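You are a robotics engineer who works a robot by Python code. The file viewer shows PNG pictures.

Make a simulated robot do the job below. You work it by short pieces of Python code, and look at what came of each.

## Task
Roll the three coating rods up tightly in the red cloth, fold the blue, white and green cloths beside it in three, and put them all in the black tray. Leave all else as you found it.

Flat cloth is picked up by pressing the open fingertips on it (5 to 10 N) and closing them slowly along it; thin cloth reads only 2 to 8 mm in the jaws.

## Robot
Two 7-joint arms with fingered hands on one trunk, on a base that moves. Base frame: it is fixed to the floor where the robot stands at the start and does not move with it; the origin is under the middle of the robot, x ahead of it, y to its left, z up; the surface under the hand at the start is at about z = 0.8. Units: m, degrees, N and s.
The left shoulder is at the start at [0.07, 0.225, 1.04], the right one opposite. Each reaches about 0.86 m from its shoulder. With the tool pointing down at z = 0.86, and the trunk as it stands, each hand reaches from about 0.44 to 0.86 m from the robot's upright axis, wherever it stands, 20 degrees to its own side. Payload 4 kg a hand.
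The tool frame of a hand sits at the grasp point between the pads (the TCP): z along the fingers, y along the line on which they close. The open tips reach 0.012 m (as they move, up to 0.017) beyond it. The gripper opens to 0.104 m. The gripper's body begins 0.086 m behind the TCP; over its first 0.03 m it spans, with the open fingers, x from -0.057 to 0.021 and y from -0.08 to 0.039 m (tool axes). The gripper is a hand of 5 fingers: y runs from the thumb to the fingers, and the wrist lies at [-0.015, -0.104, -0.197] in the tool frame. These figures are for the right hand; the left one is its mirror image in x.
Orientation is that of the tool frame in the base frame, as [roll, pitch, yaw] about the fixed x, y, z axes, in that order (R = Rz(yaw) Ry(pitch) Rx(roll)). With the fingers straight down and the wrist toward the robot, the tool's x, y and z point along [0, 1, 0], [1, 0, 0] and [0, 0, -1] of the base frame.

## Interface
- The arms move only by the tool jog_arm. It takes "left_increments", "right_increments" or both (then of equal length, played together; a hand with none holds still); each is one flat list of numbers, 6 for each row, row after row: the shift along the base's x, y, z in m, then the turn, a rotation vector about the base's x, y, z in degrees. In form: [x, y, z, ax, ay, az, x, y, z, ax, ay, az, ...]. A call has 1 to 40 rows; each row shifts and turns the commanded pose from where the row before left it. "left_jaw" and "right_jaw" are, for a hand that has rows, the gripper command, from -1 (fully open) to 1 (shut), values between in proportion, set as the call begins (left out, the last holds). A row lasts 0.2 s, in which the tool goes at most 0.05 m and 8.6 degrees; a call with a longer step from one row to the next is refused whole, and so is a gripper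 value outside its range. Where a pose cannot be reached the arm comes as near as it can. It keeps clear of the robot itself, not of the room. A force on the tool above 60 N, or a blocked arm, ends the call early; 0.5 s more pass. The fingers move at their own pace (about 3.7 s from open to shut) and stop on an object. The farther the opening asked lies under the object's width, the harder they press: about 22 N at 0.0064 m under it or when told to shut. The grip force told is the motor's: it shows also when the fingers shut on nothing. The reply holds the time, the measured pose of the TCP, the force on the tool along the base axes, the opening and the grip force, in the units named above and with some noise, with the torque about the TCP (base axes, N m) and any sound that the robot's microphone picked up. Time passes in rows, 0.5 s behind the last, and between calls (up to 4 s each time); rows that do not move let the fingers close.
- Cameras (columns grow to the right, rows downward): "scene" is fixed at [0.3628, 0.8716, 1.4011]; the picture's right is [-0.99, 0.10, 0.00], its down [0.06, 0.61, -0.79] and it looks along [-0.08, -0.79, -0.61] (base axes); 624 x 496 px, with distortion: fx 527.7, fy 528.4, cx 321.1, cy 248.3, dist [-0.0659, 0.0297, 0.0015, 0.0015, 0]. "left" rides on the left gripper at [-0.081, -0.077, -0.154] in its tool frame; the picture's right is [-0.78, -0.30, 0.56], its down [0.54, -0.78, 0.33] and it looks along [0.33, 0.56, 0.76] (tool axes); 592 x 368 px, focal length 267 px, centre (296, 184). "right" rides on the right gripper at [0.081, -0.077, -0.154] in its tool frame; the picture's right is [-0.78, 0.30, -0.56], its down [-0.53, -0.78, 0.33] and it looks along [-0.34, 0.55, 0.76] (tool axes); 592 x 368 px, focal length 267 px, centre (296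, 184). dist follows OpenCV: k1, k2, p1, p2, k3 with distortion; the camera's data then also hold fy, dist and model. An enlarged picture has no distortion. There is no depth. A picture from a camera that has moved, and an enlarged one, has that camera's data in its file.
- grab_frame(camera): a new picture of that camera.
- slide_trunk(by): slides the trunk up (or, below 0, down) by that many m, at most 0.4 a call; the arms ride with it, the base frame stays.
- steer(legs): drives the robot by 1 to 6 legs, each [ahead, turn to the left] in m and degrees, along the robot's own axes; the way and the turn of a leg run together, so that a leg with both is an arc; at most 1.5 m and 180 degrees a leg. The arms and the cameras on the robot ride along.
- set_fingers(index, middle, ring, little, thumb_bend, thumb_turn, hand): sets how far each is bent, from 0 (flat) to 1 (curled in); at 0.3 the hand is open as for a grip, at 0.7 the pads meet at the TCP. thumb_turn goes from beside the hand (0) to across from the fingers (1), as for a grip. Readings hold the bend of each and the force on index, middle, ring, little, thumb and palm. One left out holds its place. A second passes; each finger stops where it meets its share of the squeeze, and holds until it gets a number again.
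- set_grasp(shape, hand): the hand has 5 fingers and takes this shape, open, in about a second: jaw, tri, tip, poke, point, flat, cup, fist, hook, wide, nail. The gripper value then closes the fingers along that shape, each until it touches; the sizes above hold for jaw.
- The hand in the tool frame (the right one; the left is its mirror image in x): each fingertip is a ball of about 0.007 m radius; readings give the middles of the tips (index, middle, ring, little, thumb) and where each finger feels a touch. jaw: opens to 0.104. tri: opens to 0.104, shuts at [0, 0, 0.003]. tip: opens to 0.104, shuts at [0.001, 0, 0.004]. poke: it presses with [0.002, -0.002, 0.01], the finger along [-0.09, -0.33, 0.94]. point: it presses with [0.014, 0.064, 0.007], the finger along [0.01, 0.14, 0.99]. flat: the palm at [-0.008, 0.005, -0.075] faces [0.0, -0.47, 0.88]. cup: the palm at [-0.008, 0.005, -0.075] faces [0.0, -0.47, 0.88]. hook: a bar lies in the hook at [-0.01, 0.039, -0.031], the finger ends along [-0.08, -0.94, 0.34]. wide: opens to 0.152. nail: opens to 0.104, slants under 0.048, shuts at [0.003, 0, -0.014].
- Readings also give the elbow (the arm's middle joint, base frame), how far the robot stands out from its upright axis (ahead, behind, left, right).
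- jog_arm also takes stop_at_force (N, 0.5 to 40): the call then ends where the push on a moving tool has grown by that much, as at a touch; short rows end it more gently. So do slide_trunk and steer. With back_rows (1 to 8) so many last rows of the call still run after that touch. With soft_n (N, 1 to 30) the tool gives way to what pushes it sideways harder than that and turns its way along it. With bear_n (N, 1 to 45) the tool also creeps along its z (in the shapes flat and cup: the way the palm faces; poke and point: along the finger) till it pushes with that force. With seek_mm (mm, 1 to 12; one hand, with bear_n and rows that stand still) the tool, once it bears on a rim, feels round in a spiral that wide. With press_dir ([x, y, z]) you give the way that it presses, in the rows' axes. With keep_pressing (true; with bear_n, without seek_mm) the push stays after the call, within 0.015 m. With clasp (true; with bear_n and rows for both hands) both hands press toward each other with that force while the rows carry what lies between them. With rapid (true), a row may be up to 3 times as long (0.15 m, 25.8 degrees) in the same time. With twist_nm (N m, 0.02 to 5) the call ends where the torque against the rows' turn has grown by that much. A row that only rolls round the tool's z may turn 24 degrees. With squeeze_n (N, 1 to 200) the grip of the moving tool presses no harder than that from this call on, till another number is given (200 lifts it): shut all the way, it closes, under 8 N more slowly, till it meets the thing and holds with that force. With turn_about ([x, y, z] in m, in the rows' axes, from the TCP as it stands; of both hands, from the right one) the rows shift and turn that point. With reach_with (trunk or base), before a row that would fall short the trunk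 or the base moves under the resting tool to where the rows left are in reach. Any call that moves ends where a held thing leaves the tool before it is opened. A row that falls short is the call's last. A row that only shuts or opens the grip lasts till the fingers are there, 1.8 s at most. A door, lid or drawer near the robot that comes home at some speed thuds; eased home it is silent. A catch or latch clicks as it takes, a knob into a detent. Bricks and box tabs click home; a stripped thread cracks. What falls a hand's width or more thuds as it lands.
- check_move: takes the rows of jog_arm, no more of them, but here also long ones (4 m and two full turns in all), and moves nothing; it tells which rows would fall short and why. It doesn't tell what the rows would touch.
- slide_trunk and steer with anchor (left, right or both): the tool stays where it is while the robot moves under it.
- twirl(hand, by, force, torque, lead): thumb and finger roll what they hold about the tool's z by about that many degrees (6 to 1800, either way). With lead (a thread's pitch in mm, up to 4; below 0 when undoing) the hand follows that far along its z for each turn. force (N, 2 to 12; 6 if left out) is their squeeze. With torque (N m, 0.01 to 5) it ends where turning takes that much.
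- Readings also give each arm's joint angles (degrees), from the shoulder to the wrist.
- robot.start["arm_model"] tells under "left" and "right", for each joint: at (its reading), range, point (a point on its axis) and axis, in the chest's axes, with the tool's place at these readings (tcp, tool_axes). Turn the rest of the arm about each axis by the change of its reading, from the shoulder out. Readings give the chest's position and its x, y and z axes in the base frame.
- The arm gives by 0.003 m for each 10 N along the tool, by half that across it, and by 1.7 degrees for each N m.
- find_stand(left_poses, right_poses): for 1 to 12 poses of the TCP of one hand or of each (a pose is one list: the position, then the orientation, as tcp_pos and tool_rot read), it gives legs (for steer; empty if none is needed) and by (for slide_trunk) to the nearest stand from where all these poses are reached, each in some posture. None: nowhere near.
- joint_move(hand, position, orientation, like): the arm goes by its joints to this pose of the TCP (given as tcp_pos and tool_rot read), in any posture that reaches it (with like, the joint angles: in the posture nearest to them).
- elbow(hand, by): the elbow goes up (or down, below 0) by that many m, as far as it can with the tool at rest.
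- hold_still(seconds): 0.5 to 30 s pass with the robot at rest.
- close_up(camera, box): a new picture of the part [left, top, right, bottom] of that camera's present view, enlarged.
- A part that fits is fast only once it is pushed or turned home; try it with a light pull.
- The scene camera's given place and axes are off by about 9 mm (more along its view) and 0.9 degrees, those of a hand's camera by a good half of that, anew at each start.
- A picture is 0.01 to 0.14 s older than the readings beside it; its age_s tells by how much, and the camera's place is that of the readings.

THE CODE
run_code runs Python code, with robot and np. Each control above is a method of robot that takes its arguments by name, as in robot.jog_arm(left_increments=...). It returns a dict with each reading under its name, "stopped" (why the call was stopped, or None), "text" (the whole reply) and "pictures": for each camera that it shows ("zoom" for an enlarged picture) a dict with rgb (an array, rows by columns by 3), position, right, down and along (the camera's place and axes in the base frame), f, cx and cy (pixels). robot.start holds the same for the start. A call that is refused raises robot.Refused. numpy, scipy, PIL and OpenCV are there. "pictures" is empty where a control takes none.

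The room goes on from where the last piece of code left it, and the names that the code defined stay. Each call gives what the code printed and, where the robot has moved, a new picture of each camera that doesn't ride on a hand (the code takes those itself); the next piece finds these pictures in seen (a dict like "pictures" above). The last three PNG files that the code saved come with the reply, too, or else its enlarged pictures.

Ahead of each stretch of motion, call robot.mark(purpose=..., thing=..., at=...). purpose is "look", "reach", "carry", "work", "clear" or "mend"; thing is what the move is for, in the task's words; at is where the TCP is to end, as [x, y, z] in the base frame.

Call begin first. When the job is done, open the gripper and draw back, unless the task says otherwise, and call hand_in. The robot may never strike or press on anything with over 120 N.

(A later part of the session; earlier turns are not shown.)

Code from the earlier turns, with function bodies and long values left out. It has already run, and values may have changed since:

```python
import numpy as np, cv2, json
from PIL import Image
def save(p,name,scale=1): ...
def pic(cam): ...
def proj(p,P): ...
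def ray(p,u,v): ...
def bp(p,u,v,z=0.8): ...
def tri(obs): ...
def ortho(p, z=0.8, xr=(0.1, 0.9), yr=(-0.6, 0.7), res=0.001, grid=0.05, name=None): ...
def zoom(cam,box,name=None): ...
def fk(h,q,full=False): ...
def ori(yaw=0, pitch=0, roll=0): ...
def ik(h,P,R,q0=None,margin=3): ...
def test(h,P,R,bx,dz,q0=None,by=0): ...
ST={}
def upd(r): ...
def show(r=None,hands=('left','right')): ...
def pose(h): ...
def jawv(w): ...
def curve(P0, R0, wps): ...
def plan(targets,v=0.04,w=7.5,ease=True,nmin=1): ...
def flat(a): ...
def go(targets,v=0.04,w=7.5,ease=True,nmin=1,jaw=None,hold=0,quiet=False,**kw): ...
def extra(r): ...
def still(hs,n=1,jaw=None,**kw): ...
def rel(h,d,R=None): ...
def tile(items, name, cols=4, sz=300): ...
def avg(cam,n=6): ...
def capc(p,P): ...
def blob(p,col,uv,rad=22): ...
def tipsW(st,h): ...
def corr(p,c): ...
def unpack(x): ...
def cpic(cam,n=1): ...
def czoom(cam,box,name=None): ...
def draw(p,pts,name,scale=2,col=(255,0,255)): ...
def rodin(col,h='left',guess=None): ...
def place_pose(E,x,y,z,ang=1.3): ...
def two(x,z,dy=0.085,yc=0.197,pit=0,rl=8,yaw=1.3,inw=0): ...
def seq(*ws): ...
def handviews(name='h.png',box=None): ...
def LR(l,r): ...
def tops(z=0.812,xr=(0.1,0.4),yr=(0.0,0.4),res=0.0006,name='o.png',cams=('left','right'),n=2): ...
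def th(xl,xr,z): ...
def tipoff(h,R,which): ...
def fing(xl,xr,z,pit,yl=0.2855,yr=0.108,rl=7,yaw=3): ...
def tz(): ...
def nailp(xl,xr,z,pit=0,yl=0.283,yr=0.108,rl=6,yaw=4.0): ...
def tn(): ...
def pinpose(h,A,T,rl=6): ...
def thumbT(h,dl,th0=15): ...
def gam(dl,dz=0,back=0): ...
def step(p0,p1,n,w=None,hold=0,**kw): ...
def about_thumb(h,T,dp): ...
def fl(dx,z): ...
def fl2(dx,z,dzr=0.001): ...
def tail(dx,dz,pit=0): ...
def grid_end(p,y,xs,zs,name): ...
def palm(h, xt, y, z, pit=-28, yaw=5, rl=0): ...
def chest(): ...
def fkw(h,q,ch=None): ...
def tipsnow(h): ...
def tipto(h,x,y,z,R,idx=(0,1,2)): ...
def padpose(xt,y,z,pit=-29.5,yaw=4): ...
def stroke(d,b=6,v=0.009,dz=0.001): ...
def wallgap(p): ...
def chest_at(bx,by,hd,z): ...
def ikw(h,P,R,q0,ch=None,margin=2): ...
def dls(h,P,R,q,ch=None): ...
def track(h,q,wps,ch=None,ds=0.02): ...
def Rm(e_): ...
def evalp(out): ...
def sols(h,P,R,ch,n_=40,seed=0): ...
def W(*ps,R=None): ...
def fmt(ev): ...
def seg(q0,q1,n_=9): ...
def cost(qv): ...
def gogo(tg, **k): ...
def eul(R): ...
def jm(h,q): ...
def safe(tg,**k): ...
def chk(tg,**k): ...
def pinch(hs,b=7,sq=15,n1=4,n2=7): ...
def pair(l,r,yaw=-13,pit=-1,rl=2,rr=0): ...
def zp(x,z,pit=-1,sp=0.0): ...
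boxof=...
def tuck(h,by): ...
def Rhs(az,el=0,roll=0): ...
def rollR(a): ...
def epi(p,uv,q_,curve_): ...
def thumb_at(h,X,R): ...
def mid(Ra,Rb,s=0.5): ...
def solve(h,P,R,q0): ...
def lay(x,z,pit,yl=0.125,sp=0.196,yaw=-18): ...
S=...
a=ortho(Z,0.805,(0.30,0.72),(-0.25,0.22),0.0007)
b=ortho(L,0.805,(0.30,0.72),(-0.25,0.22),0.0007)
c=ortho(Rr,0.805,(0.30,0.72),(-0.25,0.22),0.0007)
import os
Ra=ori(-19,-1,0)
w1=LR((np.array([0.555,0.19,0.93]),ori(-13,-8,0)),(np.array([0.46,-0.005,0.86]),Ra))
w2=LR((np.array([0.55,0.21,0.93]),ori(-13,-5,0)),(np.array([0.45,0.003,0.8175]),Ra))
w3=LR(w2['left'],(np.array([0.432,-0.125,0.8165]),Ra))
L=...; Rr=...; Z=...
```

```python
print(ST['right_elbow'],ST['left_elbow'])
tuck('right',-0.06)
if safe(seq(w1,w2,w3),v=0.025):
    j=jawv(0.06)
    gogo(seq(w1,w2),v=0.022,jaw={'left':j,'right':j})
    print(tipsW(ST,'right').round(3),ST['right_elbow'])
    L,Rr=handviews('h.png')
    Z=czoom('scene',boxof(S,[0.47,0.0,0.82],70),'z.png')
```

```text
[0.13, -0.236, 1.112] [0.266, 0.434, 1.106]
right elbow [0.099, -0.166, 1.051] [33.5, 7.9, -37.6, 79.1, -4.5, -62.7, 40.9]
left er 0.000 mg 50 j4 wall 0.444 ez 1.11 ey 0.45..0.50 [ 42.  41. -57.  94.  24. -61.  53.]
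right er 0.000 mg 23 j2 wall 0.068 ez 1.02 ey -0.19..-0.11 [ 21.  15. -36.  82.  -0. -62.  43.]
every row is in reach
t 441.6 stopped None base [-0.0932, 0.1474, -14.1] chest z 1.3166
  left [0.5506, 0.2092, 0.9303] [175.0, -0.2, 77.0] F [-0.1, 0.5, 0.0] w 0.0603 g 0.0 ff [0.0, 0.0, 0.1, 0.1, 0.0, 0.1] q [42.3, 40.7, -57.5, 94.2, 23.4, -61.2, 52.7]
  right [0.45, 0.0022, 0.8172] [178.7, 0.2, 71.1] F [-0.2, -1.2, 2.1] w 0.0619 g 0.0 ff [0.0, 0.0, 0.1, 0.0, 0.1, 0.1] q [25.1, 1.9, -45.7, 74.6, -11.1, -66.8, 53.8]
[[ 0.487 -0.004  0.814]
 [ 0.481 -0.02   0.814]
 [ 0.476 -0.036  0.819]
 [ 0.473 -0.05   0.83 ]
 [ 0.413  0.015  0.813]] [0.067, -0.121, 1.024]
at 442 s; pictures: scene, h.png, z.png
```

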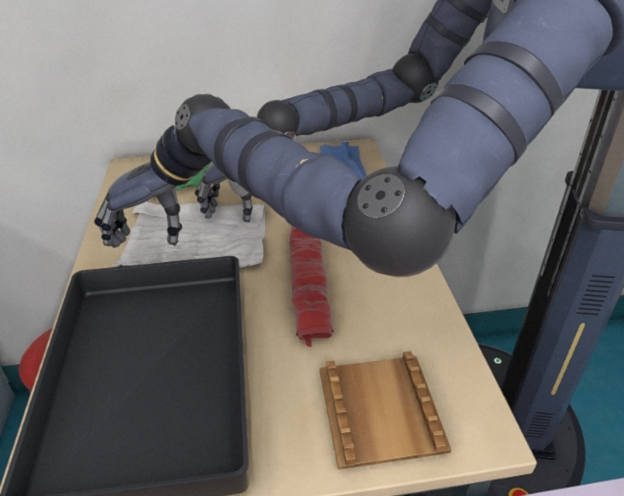

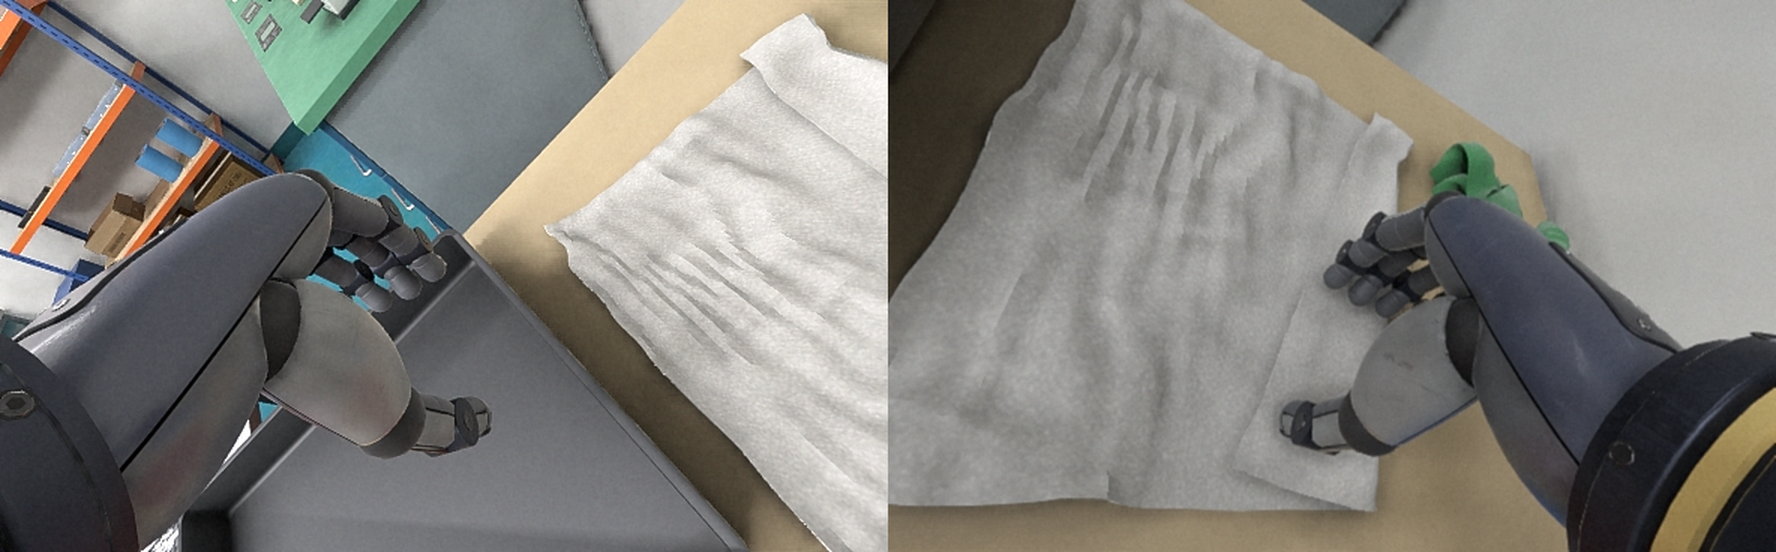

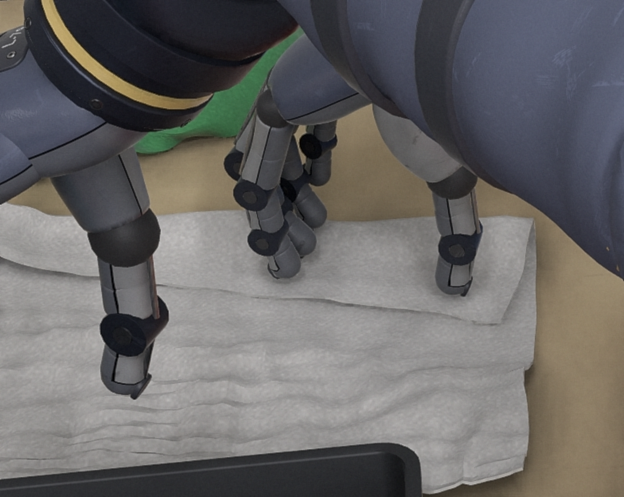

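```python
P,_=pose('right')
go({'right':[(P+[-0.009,-0.06,-0.001],None)]},v=0.009,bear_n=4.5,press_dir=[0,0,-1])
L,Rr=handviews('h.png')
Z=czoom('scene',boxof(S,[0.47,0.0,0.82],70),'z.png')
```

```text
t 443.7 stopped None base [-0.0932, 0.1474, -14.1] chest z 1.3167
  right [0.4411, -0.0573, 0.8133] [179.0, -0.1, 71.0] F [0.4, 1.7, 4.8] w 0.059 g 0.1 ff [0.0, 0.0, 0.0, 0.0, 0.0, 0.0] q [23.4, 9.0, -42.2, 78.8, -6.1, -64.3, 49.7]
at 444 s; pictures: scene, h.png, z.png
```

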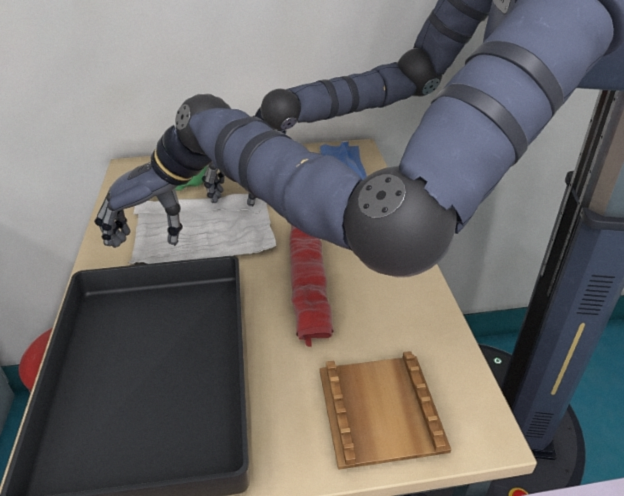

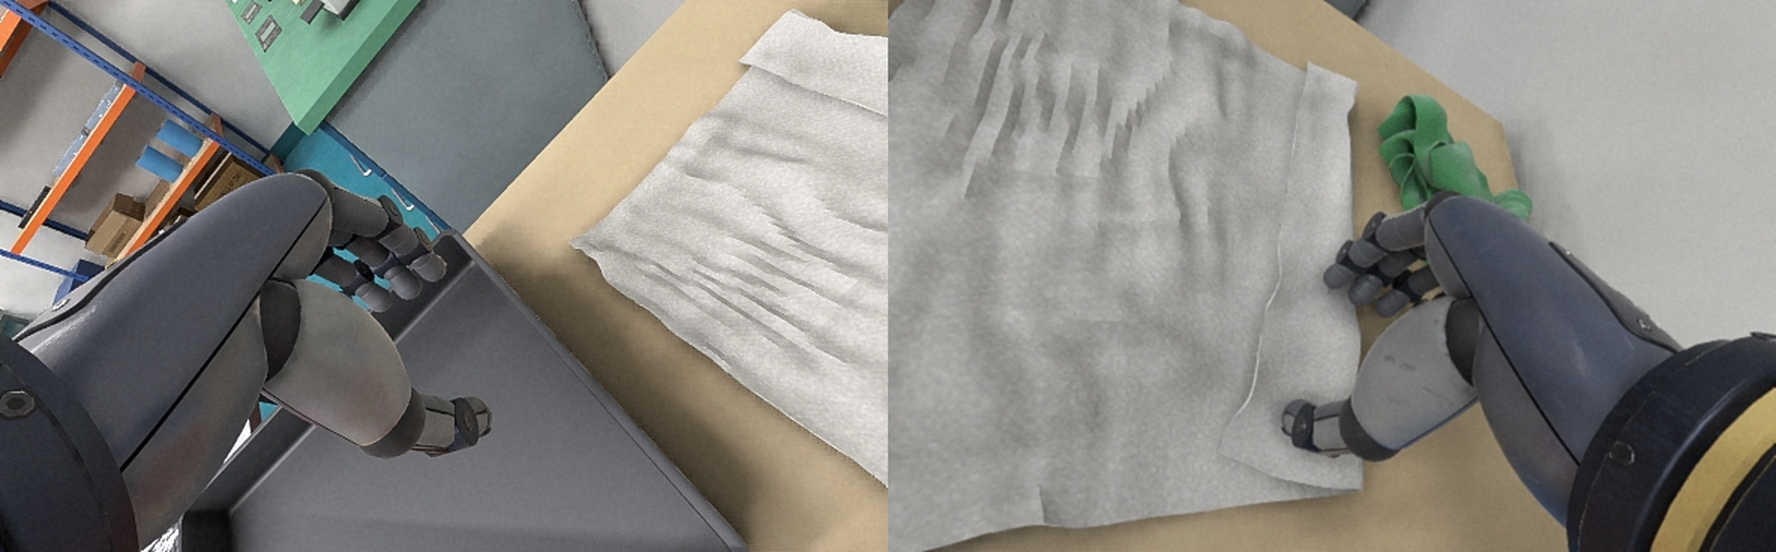

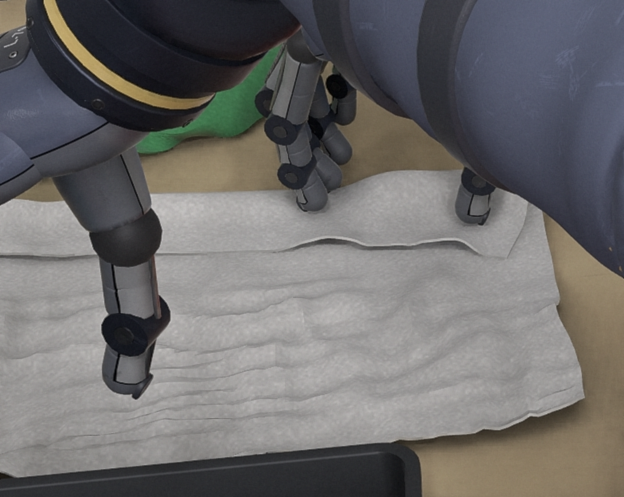

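```python
S=cpic('scene',2);Z=czoom('scene',boxof(S,[0.48,0.0,0.81],90))
a=ortho(Z,0.805,(0.30,0.72),(-0.22,0.2),0.0007)
c=ortho(Rr,0.805,(0.30,0.72),(-0.22,0.2),0.0007)
Image.fromarray(np.hstack([a,c])).save('o1.png')
for yl,xl,yw in [(0.105,0.46,-15),(0.105,0.46,-25),(0.11,0.50,-20),(0.10,0.42,-25),(0.11,0.52,-25)]:
    print(yl,xl,yw,chk({'left':[(np.array([xl,yl+0.03,0.87]),ori(yw,-1,0)),(np.array([xl,yl,0.814]),ori(yw,-1,0))]})['text'][:200])
```

```text
every row is in reach
0.105 0.46 -15 every row is in reach
left fingertips at the last pose, as now bent (base frame): [[0.495, 0.089, 0.81], [0.499, 0.106, 0.81], [0.503, 0.122, 0.814], [0.509, 0.136, 0.826], [0.424, 0.115, 0.81]]
every row is in reach
0.105 0.46 -25 every row is in reach
left fingertips at the last pose, as now bent (base frame): [[0.491, 0.084, 0.81], [0.499, 0.099, 0.81], [0.506, 0.115, 0.814], [0.514, 0.127, 0.826], [0.426, 0.121, 0.81]]
every row is in reach
0.11 0.5 -20 every row is in reach
left fingertips at the last pose, as now bent (base frame): [[0.533, 0.092, 0.81], [0.539, 0.108, 0.81], [0.545, 0.124, 0.814], [0.551, 0.137, 0.826], [0.465, 0.123, 0.81]]
every row is in reach
0.1 0.42 -25 every row is in reach
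left fingertips at the last pose, as now bent (base frame): [[0.451, 0.079, 0.81], [0.459, 0.094, 0.81], [0.466, 0.11, 0.814], [0.474, 0.122, 0.826], [0.386, 0.116, 0.81]]
every row is in reach
0.11 0.52 -25 every row is in reach
left fingertips at the last pose, as now bent (base frame): [[0.551, 0.089, 0.811], [0.559, 0.104, 0.811], [0.566, 0.12, 0.815], [0.574, 0.132, 0.827], [0.486, 0.126, 0.81]]
at 444 s; pictures: scene, o1.png
```

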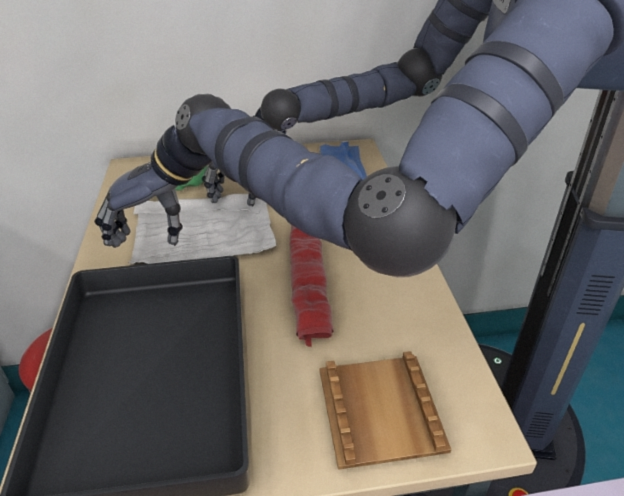

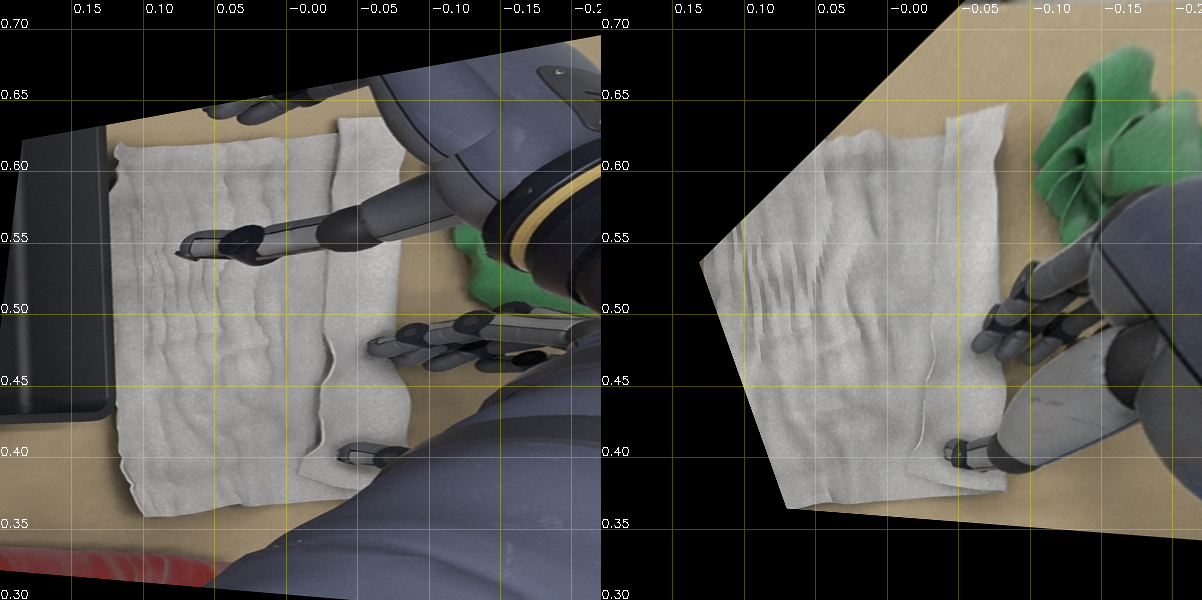

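```python
robot.mark(purpose='work',thing='white cloth (hold and smooth)',at=[0.465,0.125,0.813])
tg={'left':[(np.array([0.49,0.125,0.895]),ori(-15,-2,0)),(np.array([0.468,0.10,0.85]),ori(-15,-1,0)),(np.array([0.465,0.097,0.8135]),ori(-15,-1,0))]}
if safe(tg,v=0.025):
    gogo(tg,v=0.022)
    still(['left','right'],3,bear_n=5,press_dir=[0,0,-1])
    PL,_=pose('left');PR,_=pose('right')
    go({'left':[(PL+[0.002,0.025,0],None)],'right':[(PR+[-0.002,-0.03,0],None)]},v=0.004,bear_n=5,press_dir=[0,0,-1])
    L,Rr=handviews('h.png')
    Z=czoom('scene',boxof(S,[0.47,0.0,0.82],70),'z.png')
```

```text
left er 0.000 mg 46 j2 wall 0.398 ez 1.07 ey 0.41..0.49 [ 35.  23. -66.  84.   8. -61.  63.]
every row is in reach
t 446.3 stopped None base [-0.0932, 0.1474, -14.1] chest z 1.3173
  left [0.4648, 0.0964, 0.8145] [179.0, 0.2, 75.0] F [0.9, 1.2, 3.8] w 0.0605 g 0.0 ff [0.2, 0.0, 0.0, 0.0, 0.0, 0.0] q [35.2, 23.1, -66.0, 83.7, 8.0, -60.7, 63.3]
t 447.4 stopped None base [-0.0932, 0.1474, -14.1] chest z 1.3172
  left [0.4648, 0.097, 0.8142] [179.1, 0.3, 75.0] F [0.2, 1.6, 5.4] w 0.0605 g 0.0 ff [0.0, 0.1, 0.1, 0.1, 0.1, 0.0] q [35.2, 23.2, -66.0, 83.7, 8.2, -60.7, 63.2]
  right [0.4406, -0.0577, 0.8141] [178.9, 0.0, 71.0] F [1.3, -0.3, 4.3] w 0.0607 g 0.1 ff [0.1, 0.0, 0.1, 0.1, 0.0, 0.0] q [23.4, 9.0, -42.2, 78.9, -6.1, -64.3, 49.7]
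t 449.7 stopped None base [-0.0932, 0.1474, -14.1] chest z 1.3172
  left [0.4656, 0.1183, 0.8141] [179.0, 0.6, 75.1] F [-0.3, -4.0, 4.8] w 0.0601 g 0.0 ff [0.0, 0.0, 0.0, 0.1, 0.1, 0.0] q [34.0, 26.5, -65.0, 86.0, 8.8, -59.5, 62.9]
  right [0.4384, -0.0865, 0.8135] [179.0, -0.1, 70.9] F [0.9, 2.7, 4.0] w 0.0587 g 0.0 ff [0.0, 0.1, 0.0, 0.2, 0.0, 0.0] q [23.1, 12.0, -40.6, 79.8, -3.4, -62.9, 47.7]
at 450 s; pictures: scene, h.png, z.png
```

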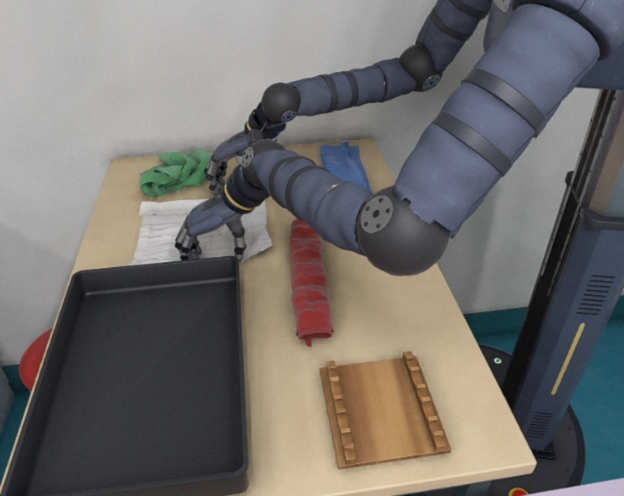

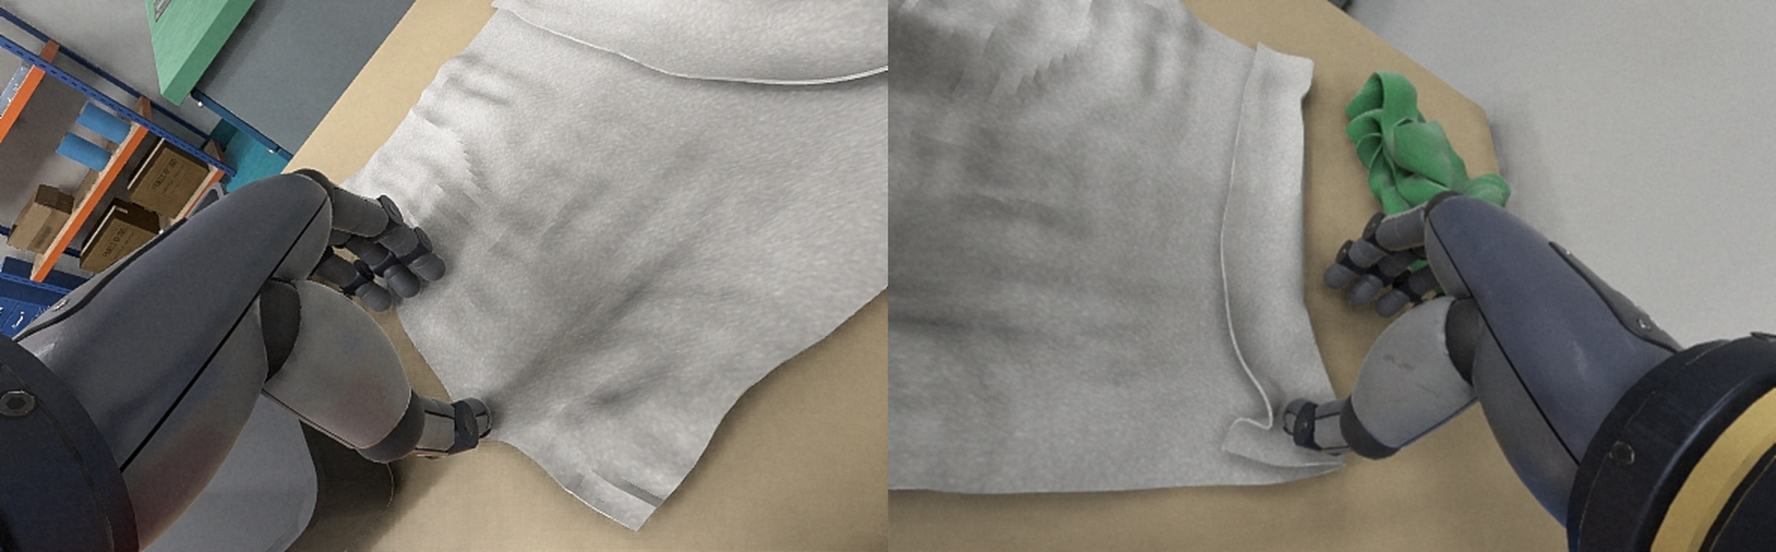

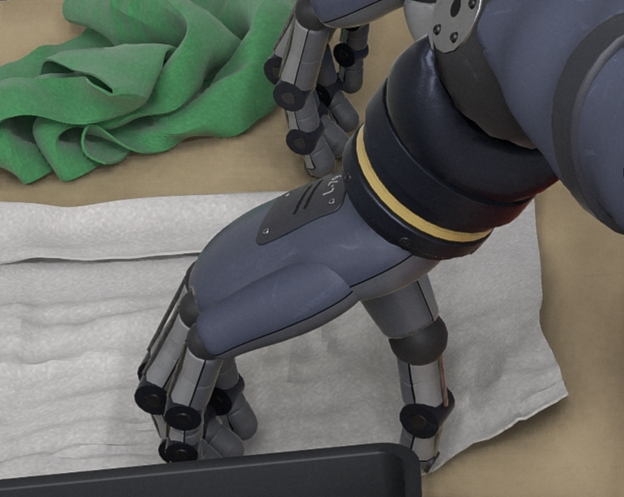

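```python
PL,_=pose('left');PR,_=pose('right')
go({'left':[(PL,None)],'right':[(PR+[0.0,-0.032,0],None)]},v=0.005,bear_n=6,press_dir=[0,0,-1])
L,Rr=handviews('h.png')
Z=czoom('scene',boxof(S,[0.47,-0.02,0.82],70),'z.png')
```

```text
t 452.3 stopped None base [-0.0932, 0.1474, -14.1] chest z 1.3173
  left [0.4653, 0.1197, 0.8137] [178.9, 0.5, 75.1] F [-0.4, -3.7, 7.3] w 0.059 g 0.0 ff [0.0, 0.0, 0.0, 0.0, 0.0, 0.1] q [33.9, 26.6, -65.0, 85.9, 8.7, -59.3, 62.9]
  right [0.4387, -0.1161, 0.8139] [179.0, -0.3, 70.8] F [0.5, 4.5, 6.4] w 0.0607 g 0.0 ff [0.0, 0.1, 0.0, 0.0, 0.0, 0.1] q [23.2, 14.9, -38.9, 79.7, -0.2, -61.0, 45.6]
at 452 s; pictures: scene, h.png, z.png
```

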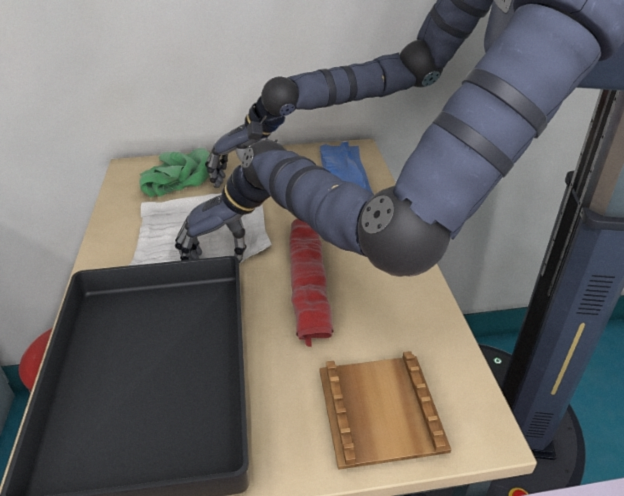

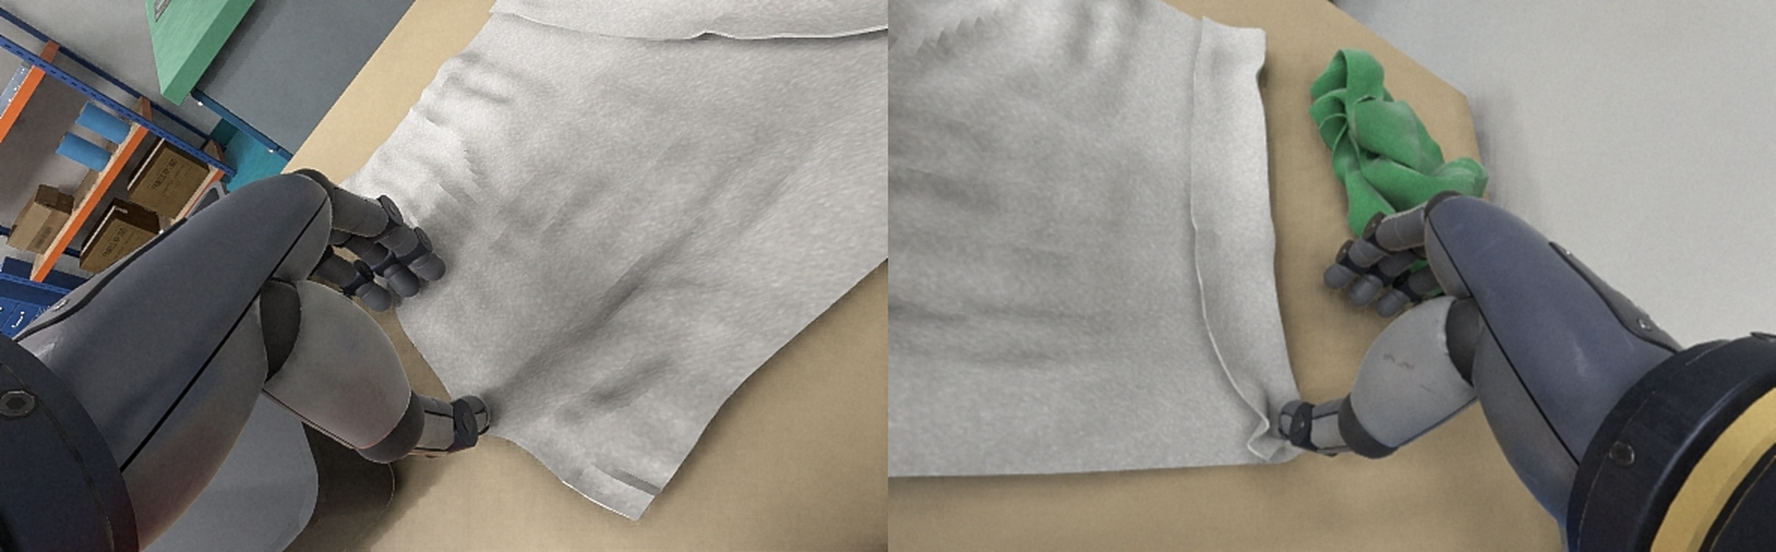

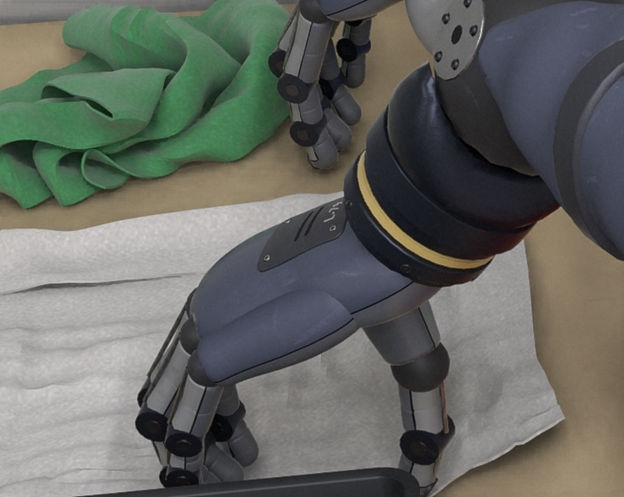

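```python
PL,_=pose('left');PR,_=pose('right')
go({'left':[(PL,None)],'right':[(PR+[0.0,-0.024,0],None)]},v=0.005,bear_n=6,press_dir=[0,0,-1])
L,Rr=handviews('h.png')
Z=czoom('right',[150,120,400,340],'z.png')
```

```text
t 454.0 stopped None base [-0.0931, 0.1474, -14.1] chest z 1.3173
  left [0.4668, 0.1204, 0.8135] [178.9, 0.1, 74.9] F [0.9, -1.2, 5.7] w 0.061 g 0.1 ff [0.0, 0.0, 0.0, 0.0, 4.1, 0.0] q [34.0, 26.5, -65.1, 85.8, 8.6, -59.5, 62.5]
  right [0.4395, -0.1425, 0.8142] [179.0, -0.1, 70.9] F [0.4, 2.7, 7.3] w 0.061 g 0.1 ff [0.1, 0.0, 0.0, 0.0, 0.1, 0.0] q [23.5, 17.3, -37.6, 79.3, 2.5, -59.5, 43.5]
at 454 s; pictures: scene, h.png, z.png
```

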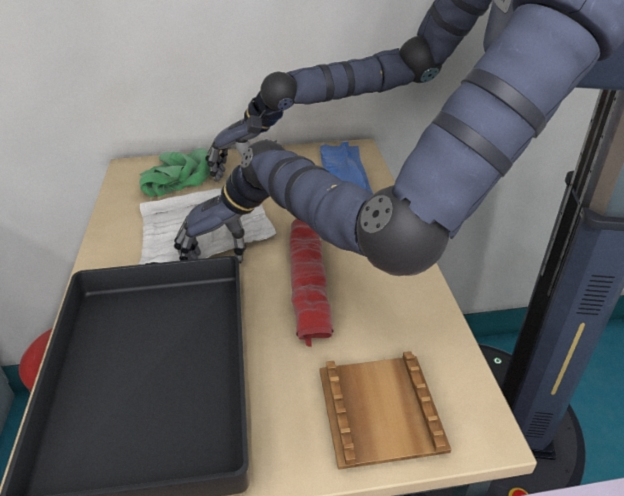

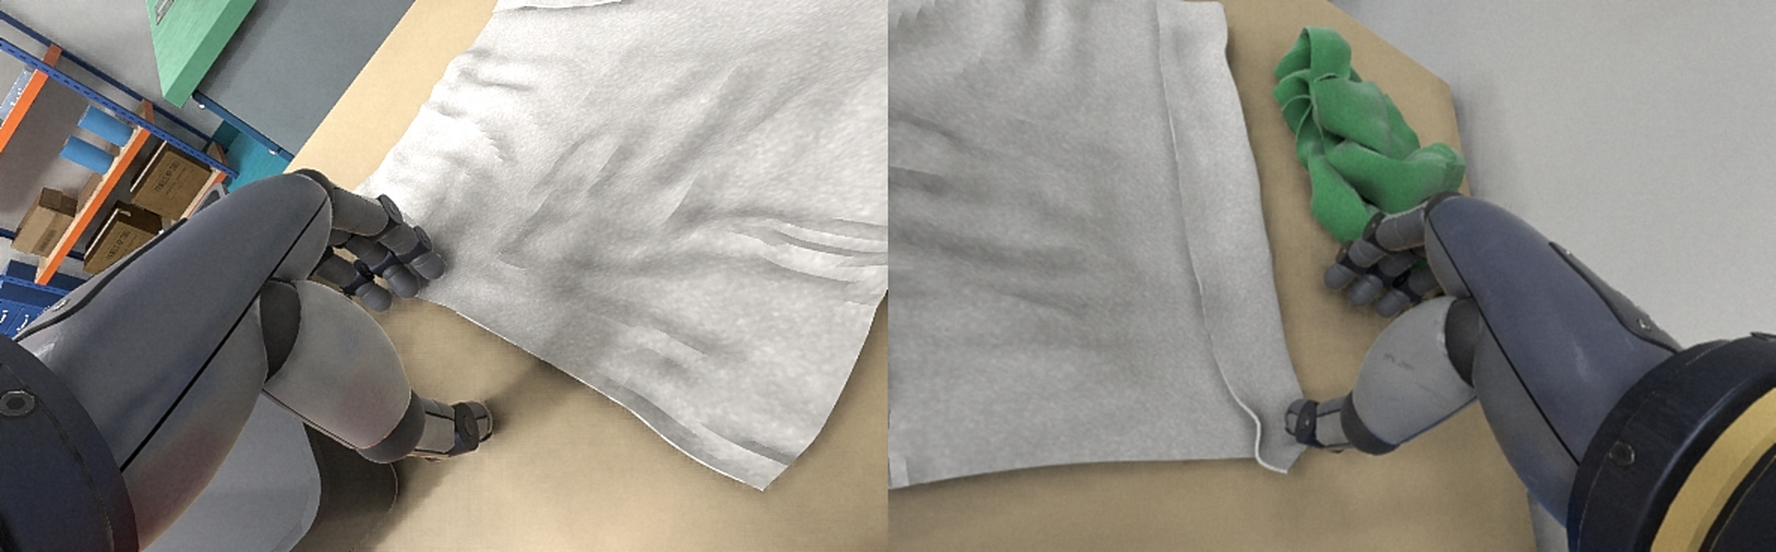

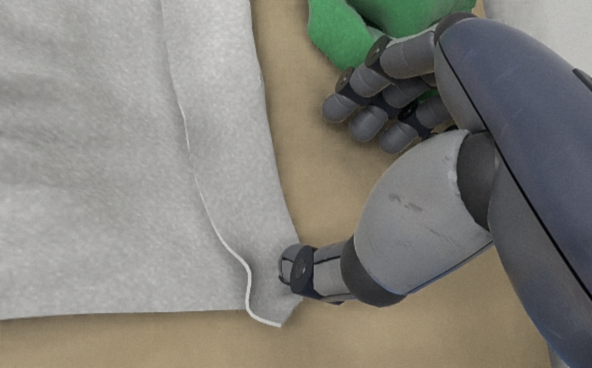

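```python
S=cpic('scene',2);Z=czoom('scene',boxof(S,[0.48,0.0,0.81],90))
a=ortho(Z,0.805,(0.30,0.72),(-0.22,0.2),0.0007)
b=ortho(L,0.805,(0.30,0.72),(-0.22,0.2),0.0007)
c=ortho(Rr,0.805,(0.30,0.72),(-0.22,0.2),0.0007)
Image.fromarray(np.hstack([a,b,c])).save('o1.png')
```

```text
at 454 s; pictures: o1.png
```

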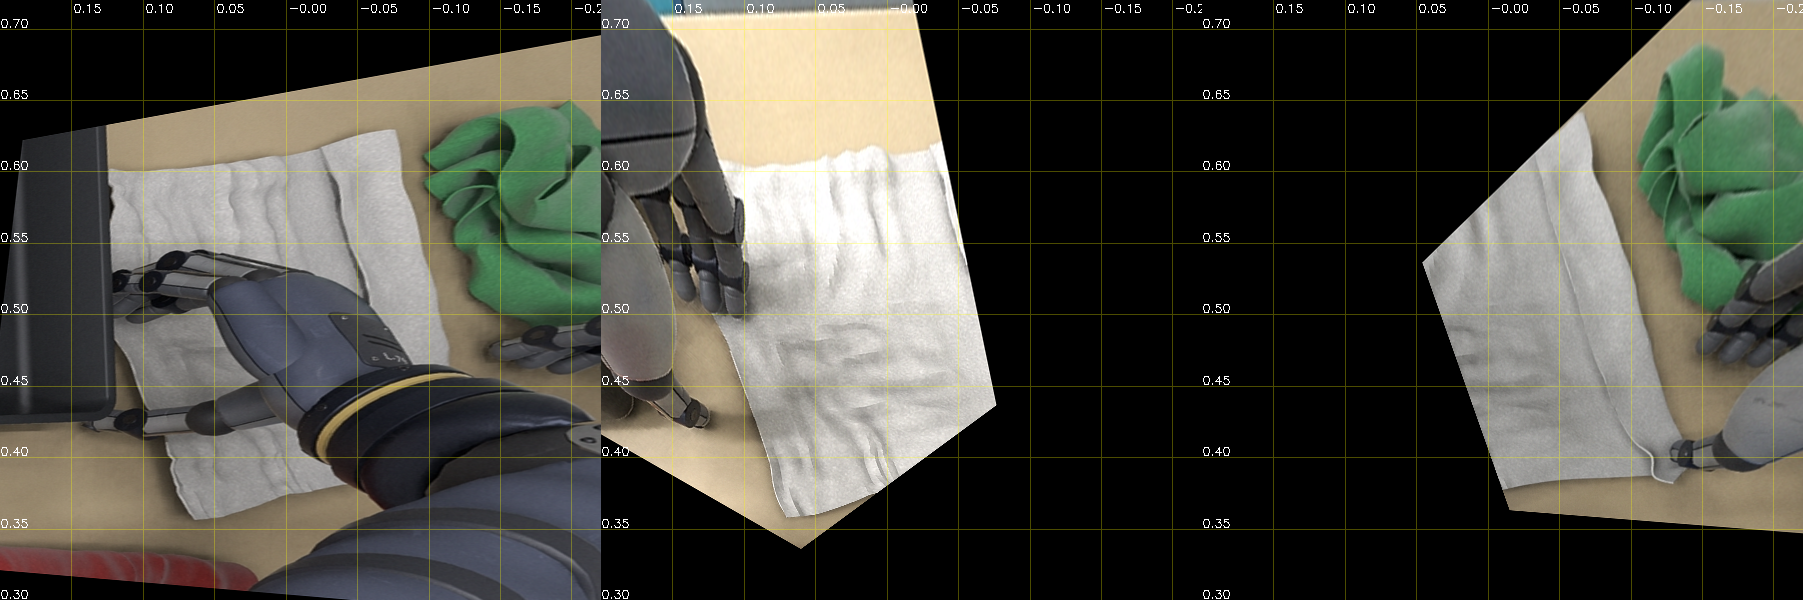

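```python
def tst(lp,ly,rp,ry,rr=-8):
    w1=LR((np.array([lp[0]+0.01,lp[1]+0.04,0.84]),ori(ly,-1,0)),(np.array([(rp[0]+0.44)/2-0.02,-0.12,0.855]),ori((ry-19)/2,-1,rr/2)))
    w2=LR((np.array([lp[0],lp[1]+0.005,0.83]),ori(ly,-1,0)),(np.array([rp[0],rp[1],0.84]),ori(ry,-1,rr)))
    w3=LR((np.array([lp[0],lp[1],0.814]),ori(ly,-1,0)),(np.array([rp[0],rp[1],0.815]),ori(ry,-1,rr)))
    print(lp,ly,rp,ry,rr);ok=safe(seq(w1,w2,w3),v=0.025);print(ok);return [w1,w2,w3]
tst((0.44,0.062),-15,(0.533,-0.06),13)
tst((0.47,0.078),-5,(0.533,-0.06),13)
tst((0.49,0.085),0,(0.533,-0.06),13,0)
tst((0.53,0.095),0,(0.533,-0.06),13,0)
tst((0.53,0.095),-13,(0.533,-0.06),13,0);
```

```text
(0.44, 0.062) -15 (0.533, -0.06) 13 -8
left er 0.000 mg 41 j2 wall 0.364 ez 1.06 ey 0.39..0.43 [ 34.  18. -67.  84.   4. -65.  66.]
right er 0.000 mg 29 j2 wall 0.041 ez 1.04 ey -0.22..-0.16 [ 42.   6. -50.  52.  20. -43.  10.]
every row is in reach
True
(0.47, 0.078) -5 (0.533, -0.06) 13 -8
left er 0.000 mg 40 j2 wall 0.361 ez 1.06 ey 0.38..0.43 [ 35.  17. -64.  79.   3. -68.  71.]
right er 0.000 mg 29 j2 wall 0.041 ez 1.04 ey -0.22..-0.16 [ 42.   6. -50.  52.  20. -43.  10.]
every row is in reach
True
(0.49, 0.085) 0 (0.533, -0.06) 13 0
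left er 0.000 mg 38 j2 wall 0.358 ez 1.06 ey 0.37..0.43 [ 36.  15. -63.  75.   3. -68.  73.]
right er 0.000 mg 30 j2 wall 0.037 ez 1.04 ey -0.22..-0.17 [ 42.   7. -48.  49.  33. -41.   3.]
every row is in reach
True
(0.53, 0.095) 0 (0.533, -0.06) 13 0
left er 0.000 mg 37 j2 wall 0.366 ez 1.07 ey 0.36..0.43 [ 40.  14. -62.  67.   6. -63.  70.]
right er 0.000 mg 30 j2 wall 0.037 ez 1.04 ey -0.22..-0.17 [ 42.   7. -48.  49.  33. -41.   3.]
every row is in reach
True
(0.53, 0.095) -13 (0.533, -0.06) 13 0
left er 0.000 mg 41 j2 wall 0.390 ez 1.08 ey 0.38..0.43 [ 41.  18. -64.  69.  13. -55.  58.]
right er 0.000 mg 30 j2 wall 0.037 ez 1.04 ey -0.22..-0.17 [ 42.   7. -48.  49.  33. -41.   3.]
every row is in reach
True
at 454 s; pictures: scene
```

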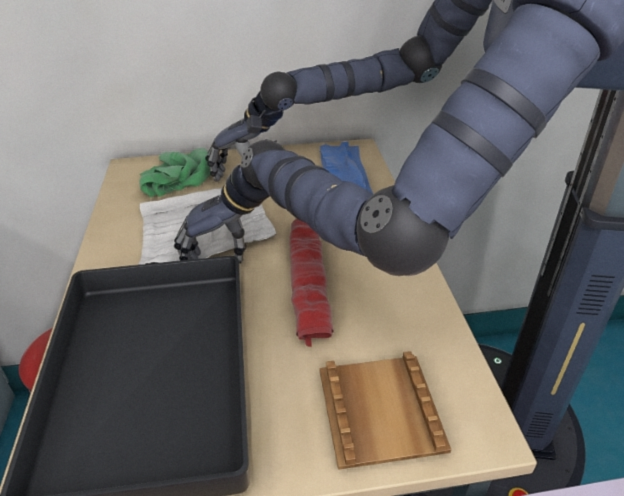

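```python
def segd(p,a,b):
    t=np.clip((p-a)@(b-a)/((b-a)@(b-a)),0,1);return np.linalg.norm(p-a-t*(b-a))
def hgap(w):
    G={}
    for h,s in (('left',-1),('right',1)):
        P,R=w[h];T=lambda x,y,z:P+R@np.array([s*x,y,z])
        wr=T(-0.015,-0.104,-0.197);el=np.array(ST[h+'_elbow']);d=(el-wr)/np.linalg.norm(el-wr)
        G[h]=dict(cam=T(0.081,-0.077,-0.154),segs=[(T(0.008,0.03,-0.09),T(0.005,-0.05,-0.125),0.016),(T(-0.04,0.03,-0.09),T(-0.035,-0.05,-0.125),0.016),(T(-0.015,-0.06,-0.135),wr,0.04),(wr,wr+0.2*d,0.042)])
    o=[np.linalg.norm(G['left']['cam']-G['right']['cam'])-0.032]
    for a,b in (('left','right'),('right','left')):
        o.append(min(segd(G[a]['cam'],s0,s1)-r for s0,s1,r in G[b]['segs'])-0.018)
    return np.round(o,3)
for lp,ly,rp,ry,rr in [((0.465,0.097),-15,(0.441,-0.057),-19,0),((0.44,0.062),-15,(0.533,-0.06),13,-8),((0.44,0.066),-5,(0.533,-0.06),10,0),((0.47,0.078),-5,(0.533,-0.06),13,-8),((0.47,0.078),-5,(0.533,-0.06),10,0),((0.47,0.078),5,(0.533,-0.06),10,0),((0.46,0.075),-10,(0.533,-0.06),10,0),((0.53,0.095),-13,(0.533,-0.06),10,0)]:
    print(lp,ly,rp,ry,rr,hgap(LR((np.array([*lp,0.814]),ori(ly,-1,0)),(np.array([*rp,0.815]),ori(ry,-1,rr)))))
```

```text
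(0.465, 0.097) -15 (0.441, -0.057) -19 0 [-0.006  0.027  0.027]
(0.44, 0.062) -15 (0.533, -0.06) 13 -8 [0.061 0.05  0.017]
(0.44, 0.066) -5 (0.533, -0.06) 10 0 [0.056 0.053 0.039]
(0.47, 0.078) -5 (0.533, -0.06) 13 -8 [0.021 0.037 0.023]
(0.47, 0.078) -5 (0.533, -0.06) 10 0 [0.025 0.055 0.042]
(0.47, 0.078) 5 (0.533, -0.06) 10 0 [0.014 0.039 0.033]
(0.46, 0.075) -10 (0.533, -0.06) 10 0 [0.041 0.064 0.045]
(0.53, 0.095) -13 (0.533, -0.06) 10 0 [-0.003  0.067  0.064]
at 454 s; pictures: none, as the robot has not moved
```

```python
robot.mark(purpose='work',thing='white cloth (turn its margin out)',at=[0.533,-0.06,0.815])
w0=LR((np.array([0.465,0.118,0.835]),ori(-14,-1,0)),(np.array([0.44,-0.135,0.845]),ori(-18,-1,0)))
w1=LR((np.array([0.458,0.098,0.845]),ori(-9,-1,0)),(np.array([0.48,-0.085,0.865]),ori(-4,-1,-2)))
w2=LR((np.array([0.451,0.073,0.83]),ori(-5,-1,0)),(np.array([0.528,-0.058,0.845]),ori(10,-1,-4)))
w3=LR((np.array([0.45,0.07,0.8135]),ori(-5,-1,0)),(np.array([0.533,-0.056,0.821]),ori(10,-1,-4)))
for w in (w0,w1,w2,w3): print(hgap(w))
if safe(seq(w0,w1,w2,w3),v=0.02):
    gogo(seq(w0,w1,w2,w3),v=0.018,jaw={'right':jawv(0.085)})
    print(tipsW(ST,'right').round(3),ST['right_elbow'])
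    L,Rr=handviews('h.png')
    Z=czoom('scene',boxof(S,[0.50,-0.02,0.82],70),'z.png')
```

```text
[0.063 0.125 0.126]
[0.018 0.068 0.063]
[0.04  0.048 0.033]
[0.047 0.043 0.029]
left er 0.000 mg 39 j2 wall 0.353 ez 1.05 ey 0.38..0.44 [ 34.  16. -65.  81.   1. -70.  73.]
right er 0.000 mg 29 j2 wall 0.051 ez 1.03 ey -0.21..-0.16 [ 41.   6. -48.  52.  22. -45.  12.]
every row is in reach
t 457.3 stopped None base [-0.0932, 0.1474, -14.1] chest z 1.3168
  left [0.4498, 0.0708, 0.8138] [179.3, 0.1, 85.1] F [1.0, 1.3, 9.1] w 0.0603 g 0.2 ff [0.0, 0.0, 0.0, 0.0, 0.0, 0.0] q [33.8, 16.3, -65.0, 81.6, 1.5, -70.3, 72.6]
  right [0.5323, -0.0565, 0.8168] [178.8, 4.1, 100.0] F [-0.4, -0.2, 1.5] w 0.0857 g 0.1 ff [0.0, 0.0, 0.0, 0.0, 0.0, 0.1] q [40.7, 5.5, -46.8, 52.3, 20.8, -44.1, 11.5]
[[ 0.58  -0.042  0.813]
 [ 0.583 -0.059  0.815]
 [ 0.587 -0.075  0.82 ]
 [ 0.587 -0.089  0.836]
 [ 0.482 -0.066  0.813]] [0.133, -0.158, 1.076]
at 457 s; pictures: scene, h.png, z.png
```

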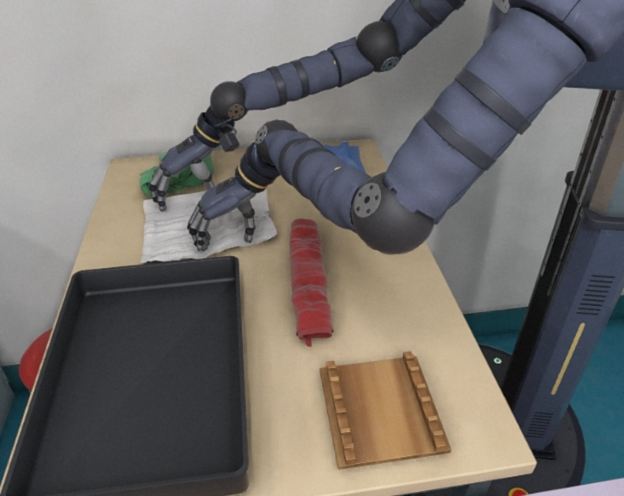

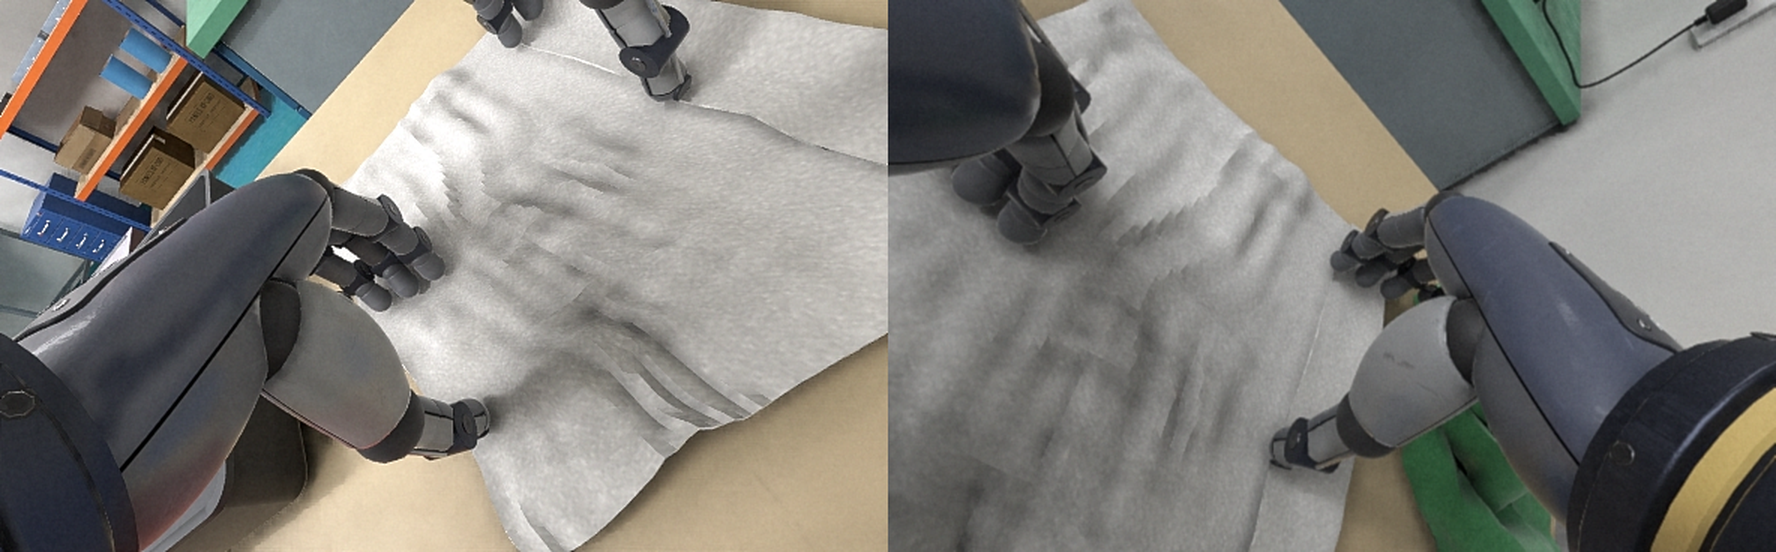

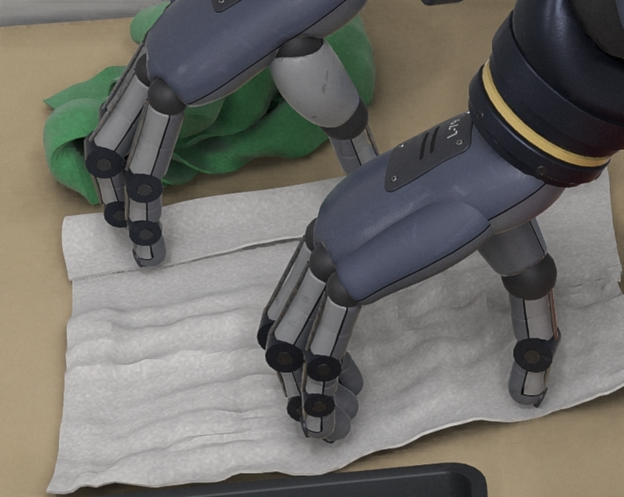

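```python
PL,_=pose('left');PR,_=pose('right')
go({'right':[(PR+[0.001,-0.005,-0.0025],None)]},v=0.003)
PR,_=pose('right')
go({'left':[(PL+[0.003,0.03,-0.001],None)],'right':[(PR+[0.005,-0.028,-0.001],None)]},v=0.005)
L,Rr=handviews('h.png')
Z=czoom('scene',boxof(S,[0.50,-0.02,0.82],70),'z.png')
```

```text
t 458.3 stopped None base [-0.0932, 0.1474, -14.1] chest z 1.3168
  right [0.5328, -0.0616, 0.8145] [178.7, 4.1, 100.0] F [0.1, 1.1, 1.5] w 0.0857 g 0.0 ff [0.0, 0.0, 0.1, 0.1, 0.0, 0.0] q [40.8, 5.7, -46.6, 51.4, 21.4, -43.5, 10.7]
t 460.1 stopped None base [-0.0931, 0.1474, -14.1] chest z 1.3168
  left [0.4529, 0.0972, 0.8145] [179.2, 0.5, 85.1] F [0.8, -3.8, 9.8] w 0.0605 g 0.1 ff [0.0, 0.1, 0.1, 0.1, 0.1, 0.1] q [32.5, 20.5, -63.8, 84.9, 2.4, -69.0, 71.8]
  right [0.5377, -0.0904, 0.8139] [178.8, 4.1, 99.9] F [-0.2, 1.7, 2.0] w 0.085 g 0.1 ff [0.0, 0.0, 0.0, 0.1, 0.1, 0.0] q [42.1, 7.2, -45.8, 48.8, 25.7, -41.8, 6.3]
at 460 s; pictures: scene, h.png, z.png
```

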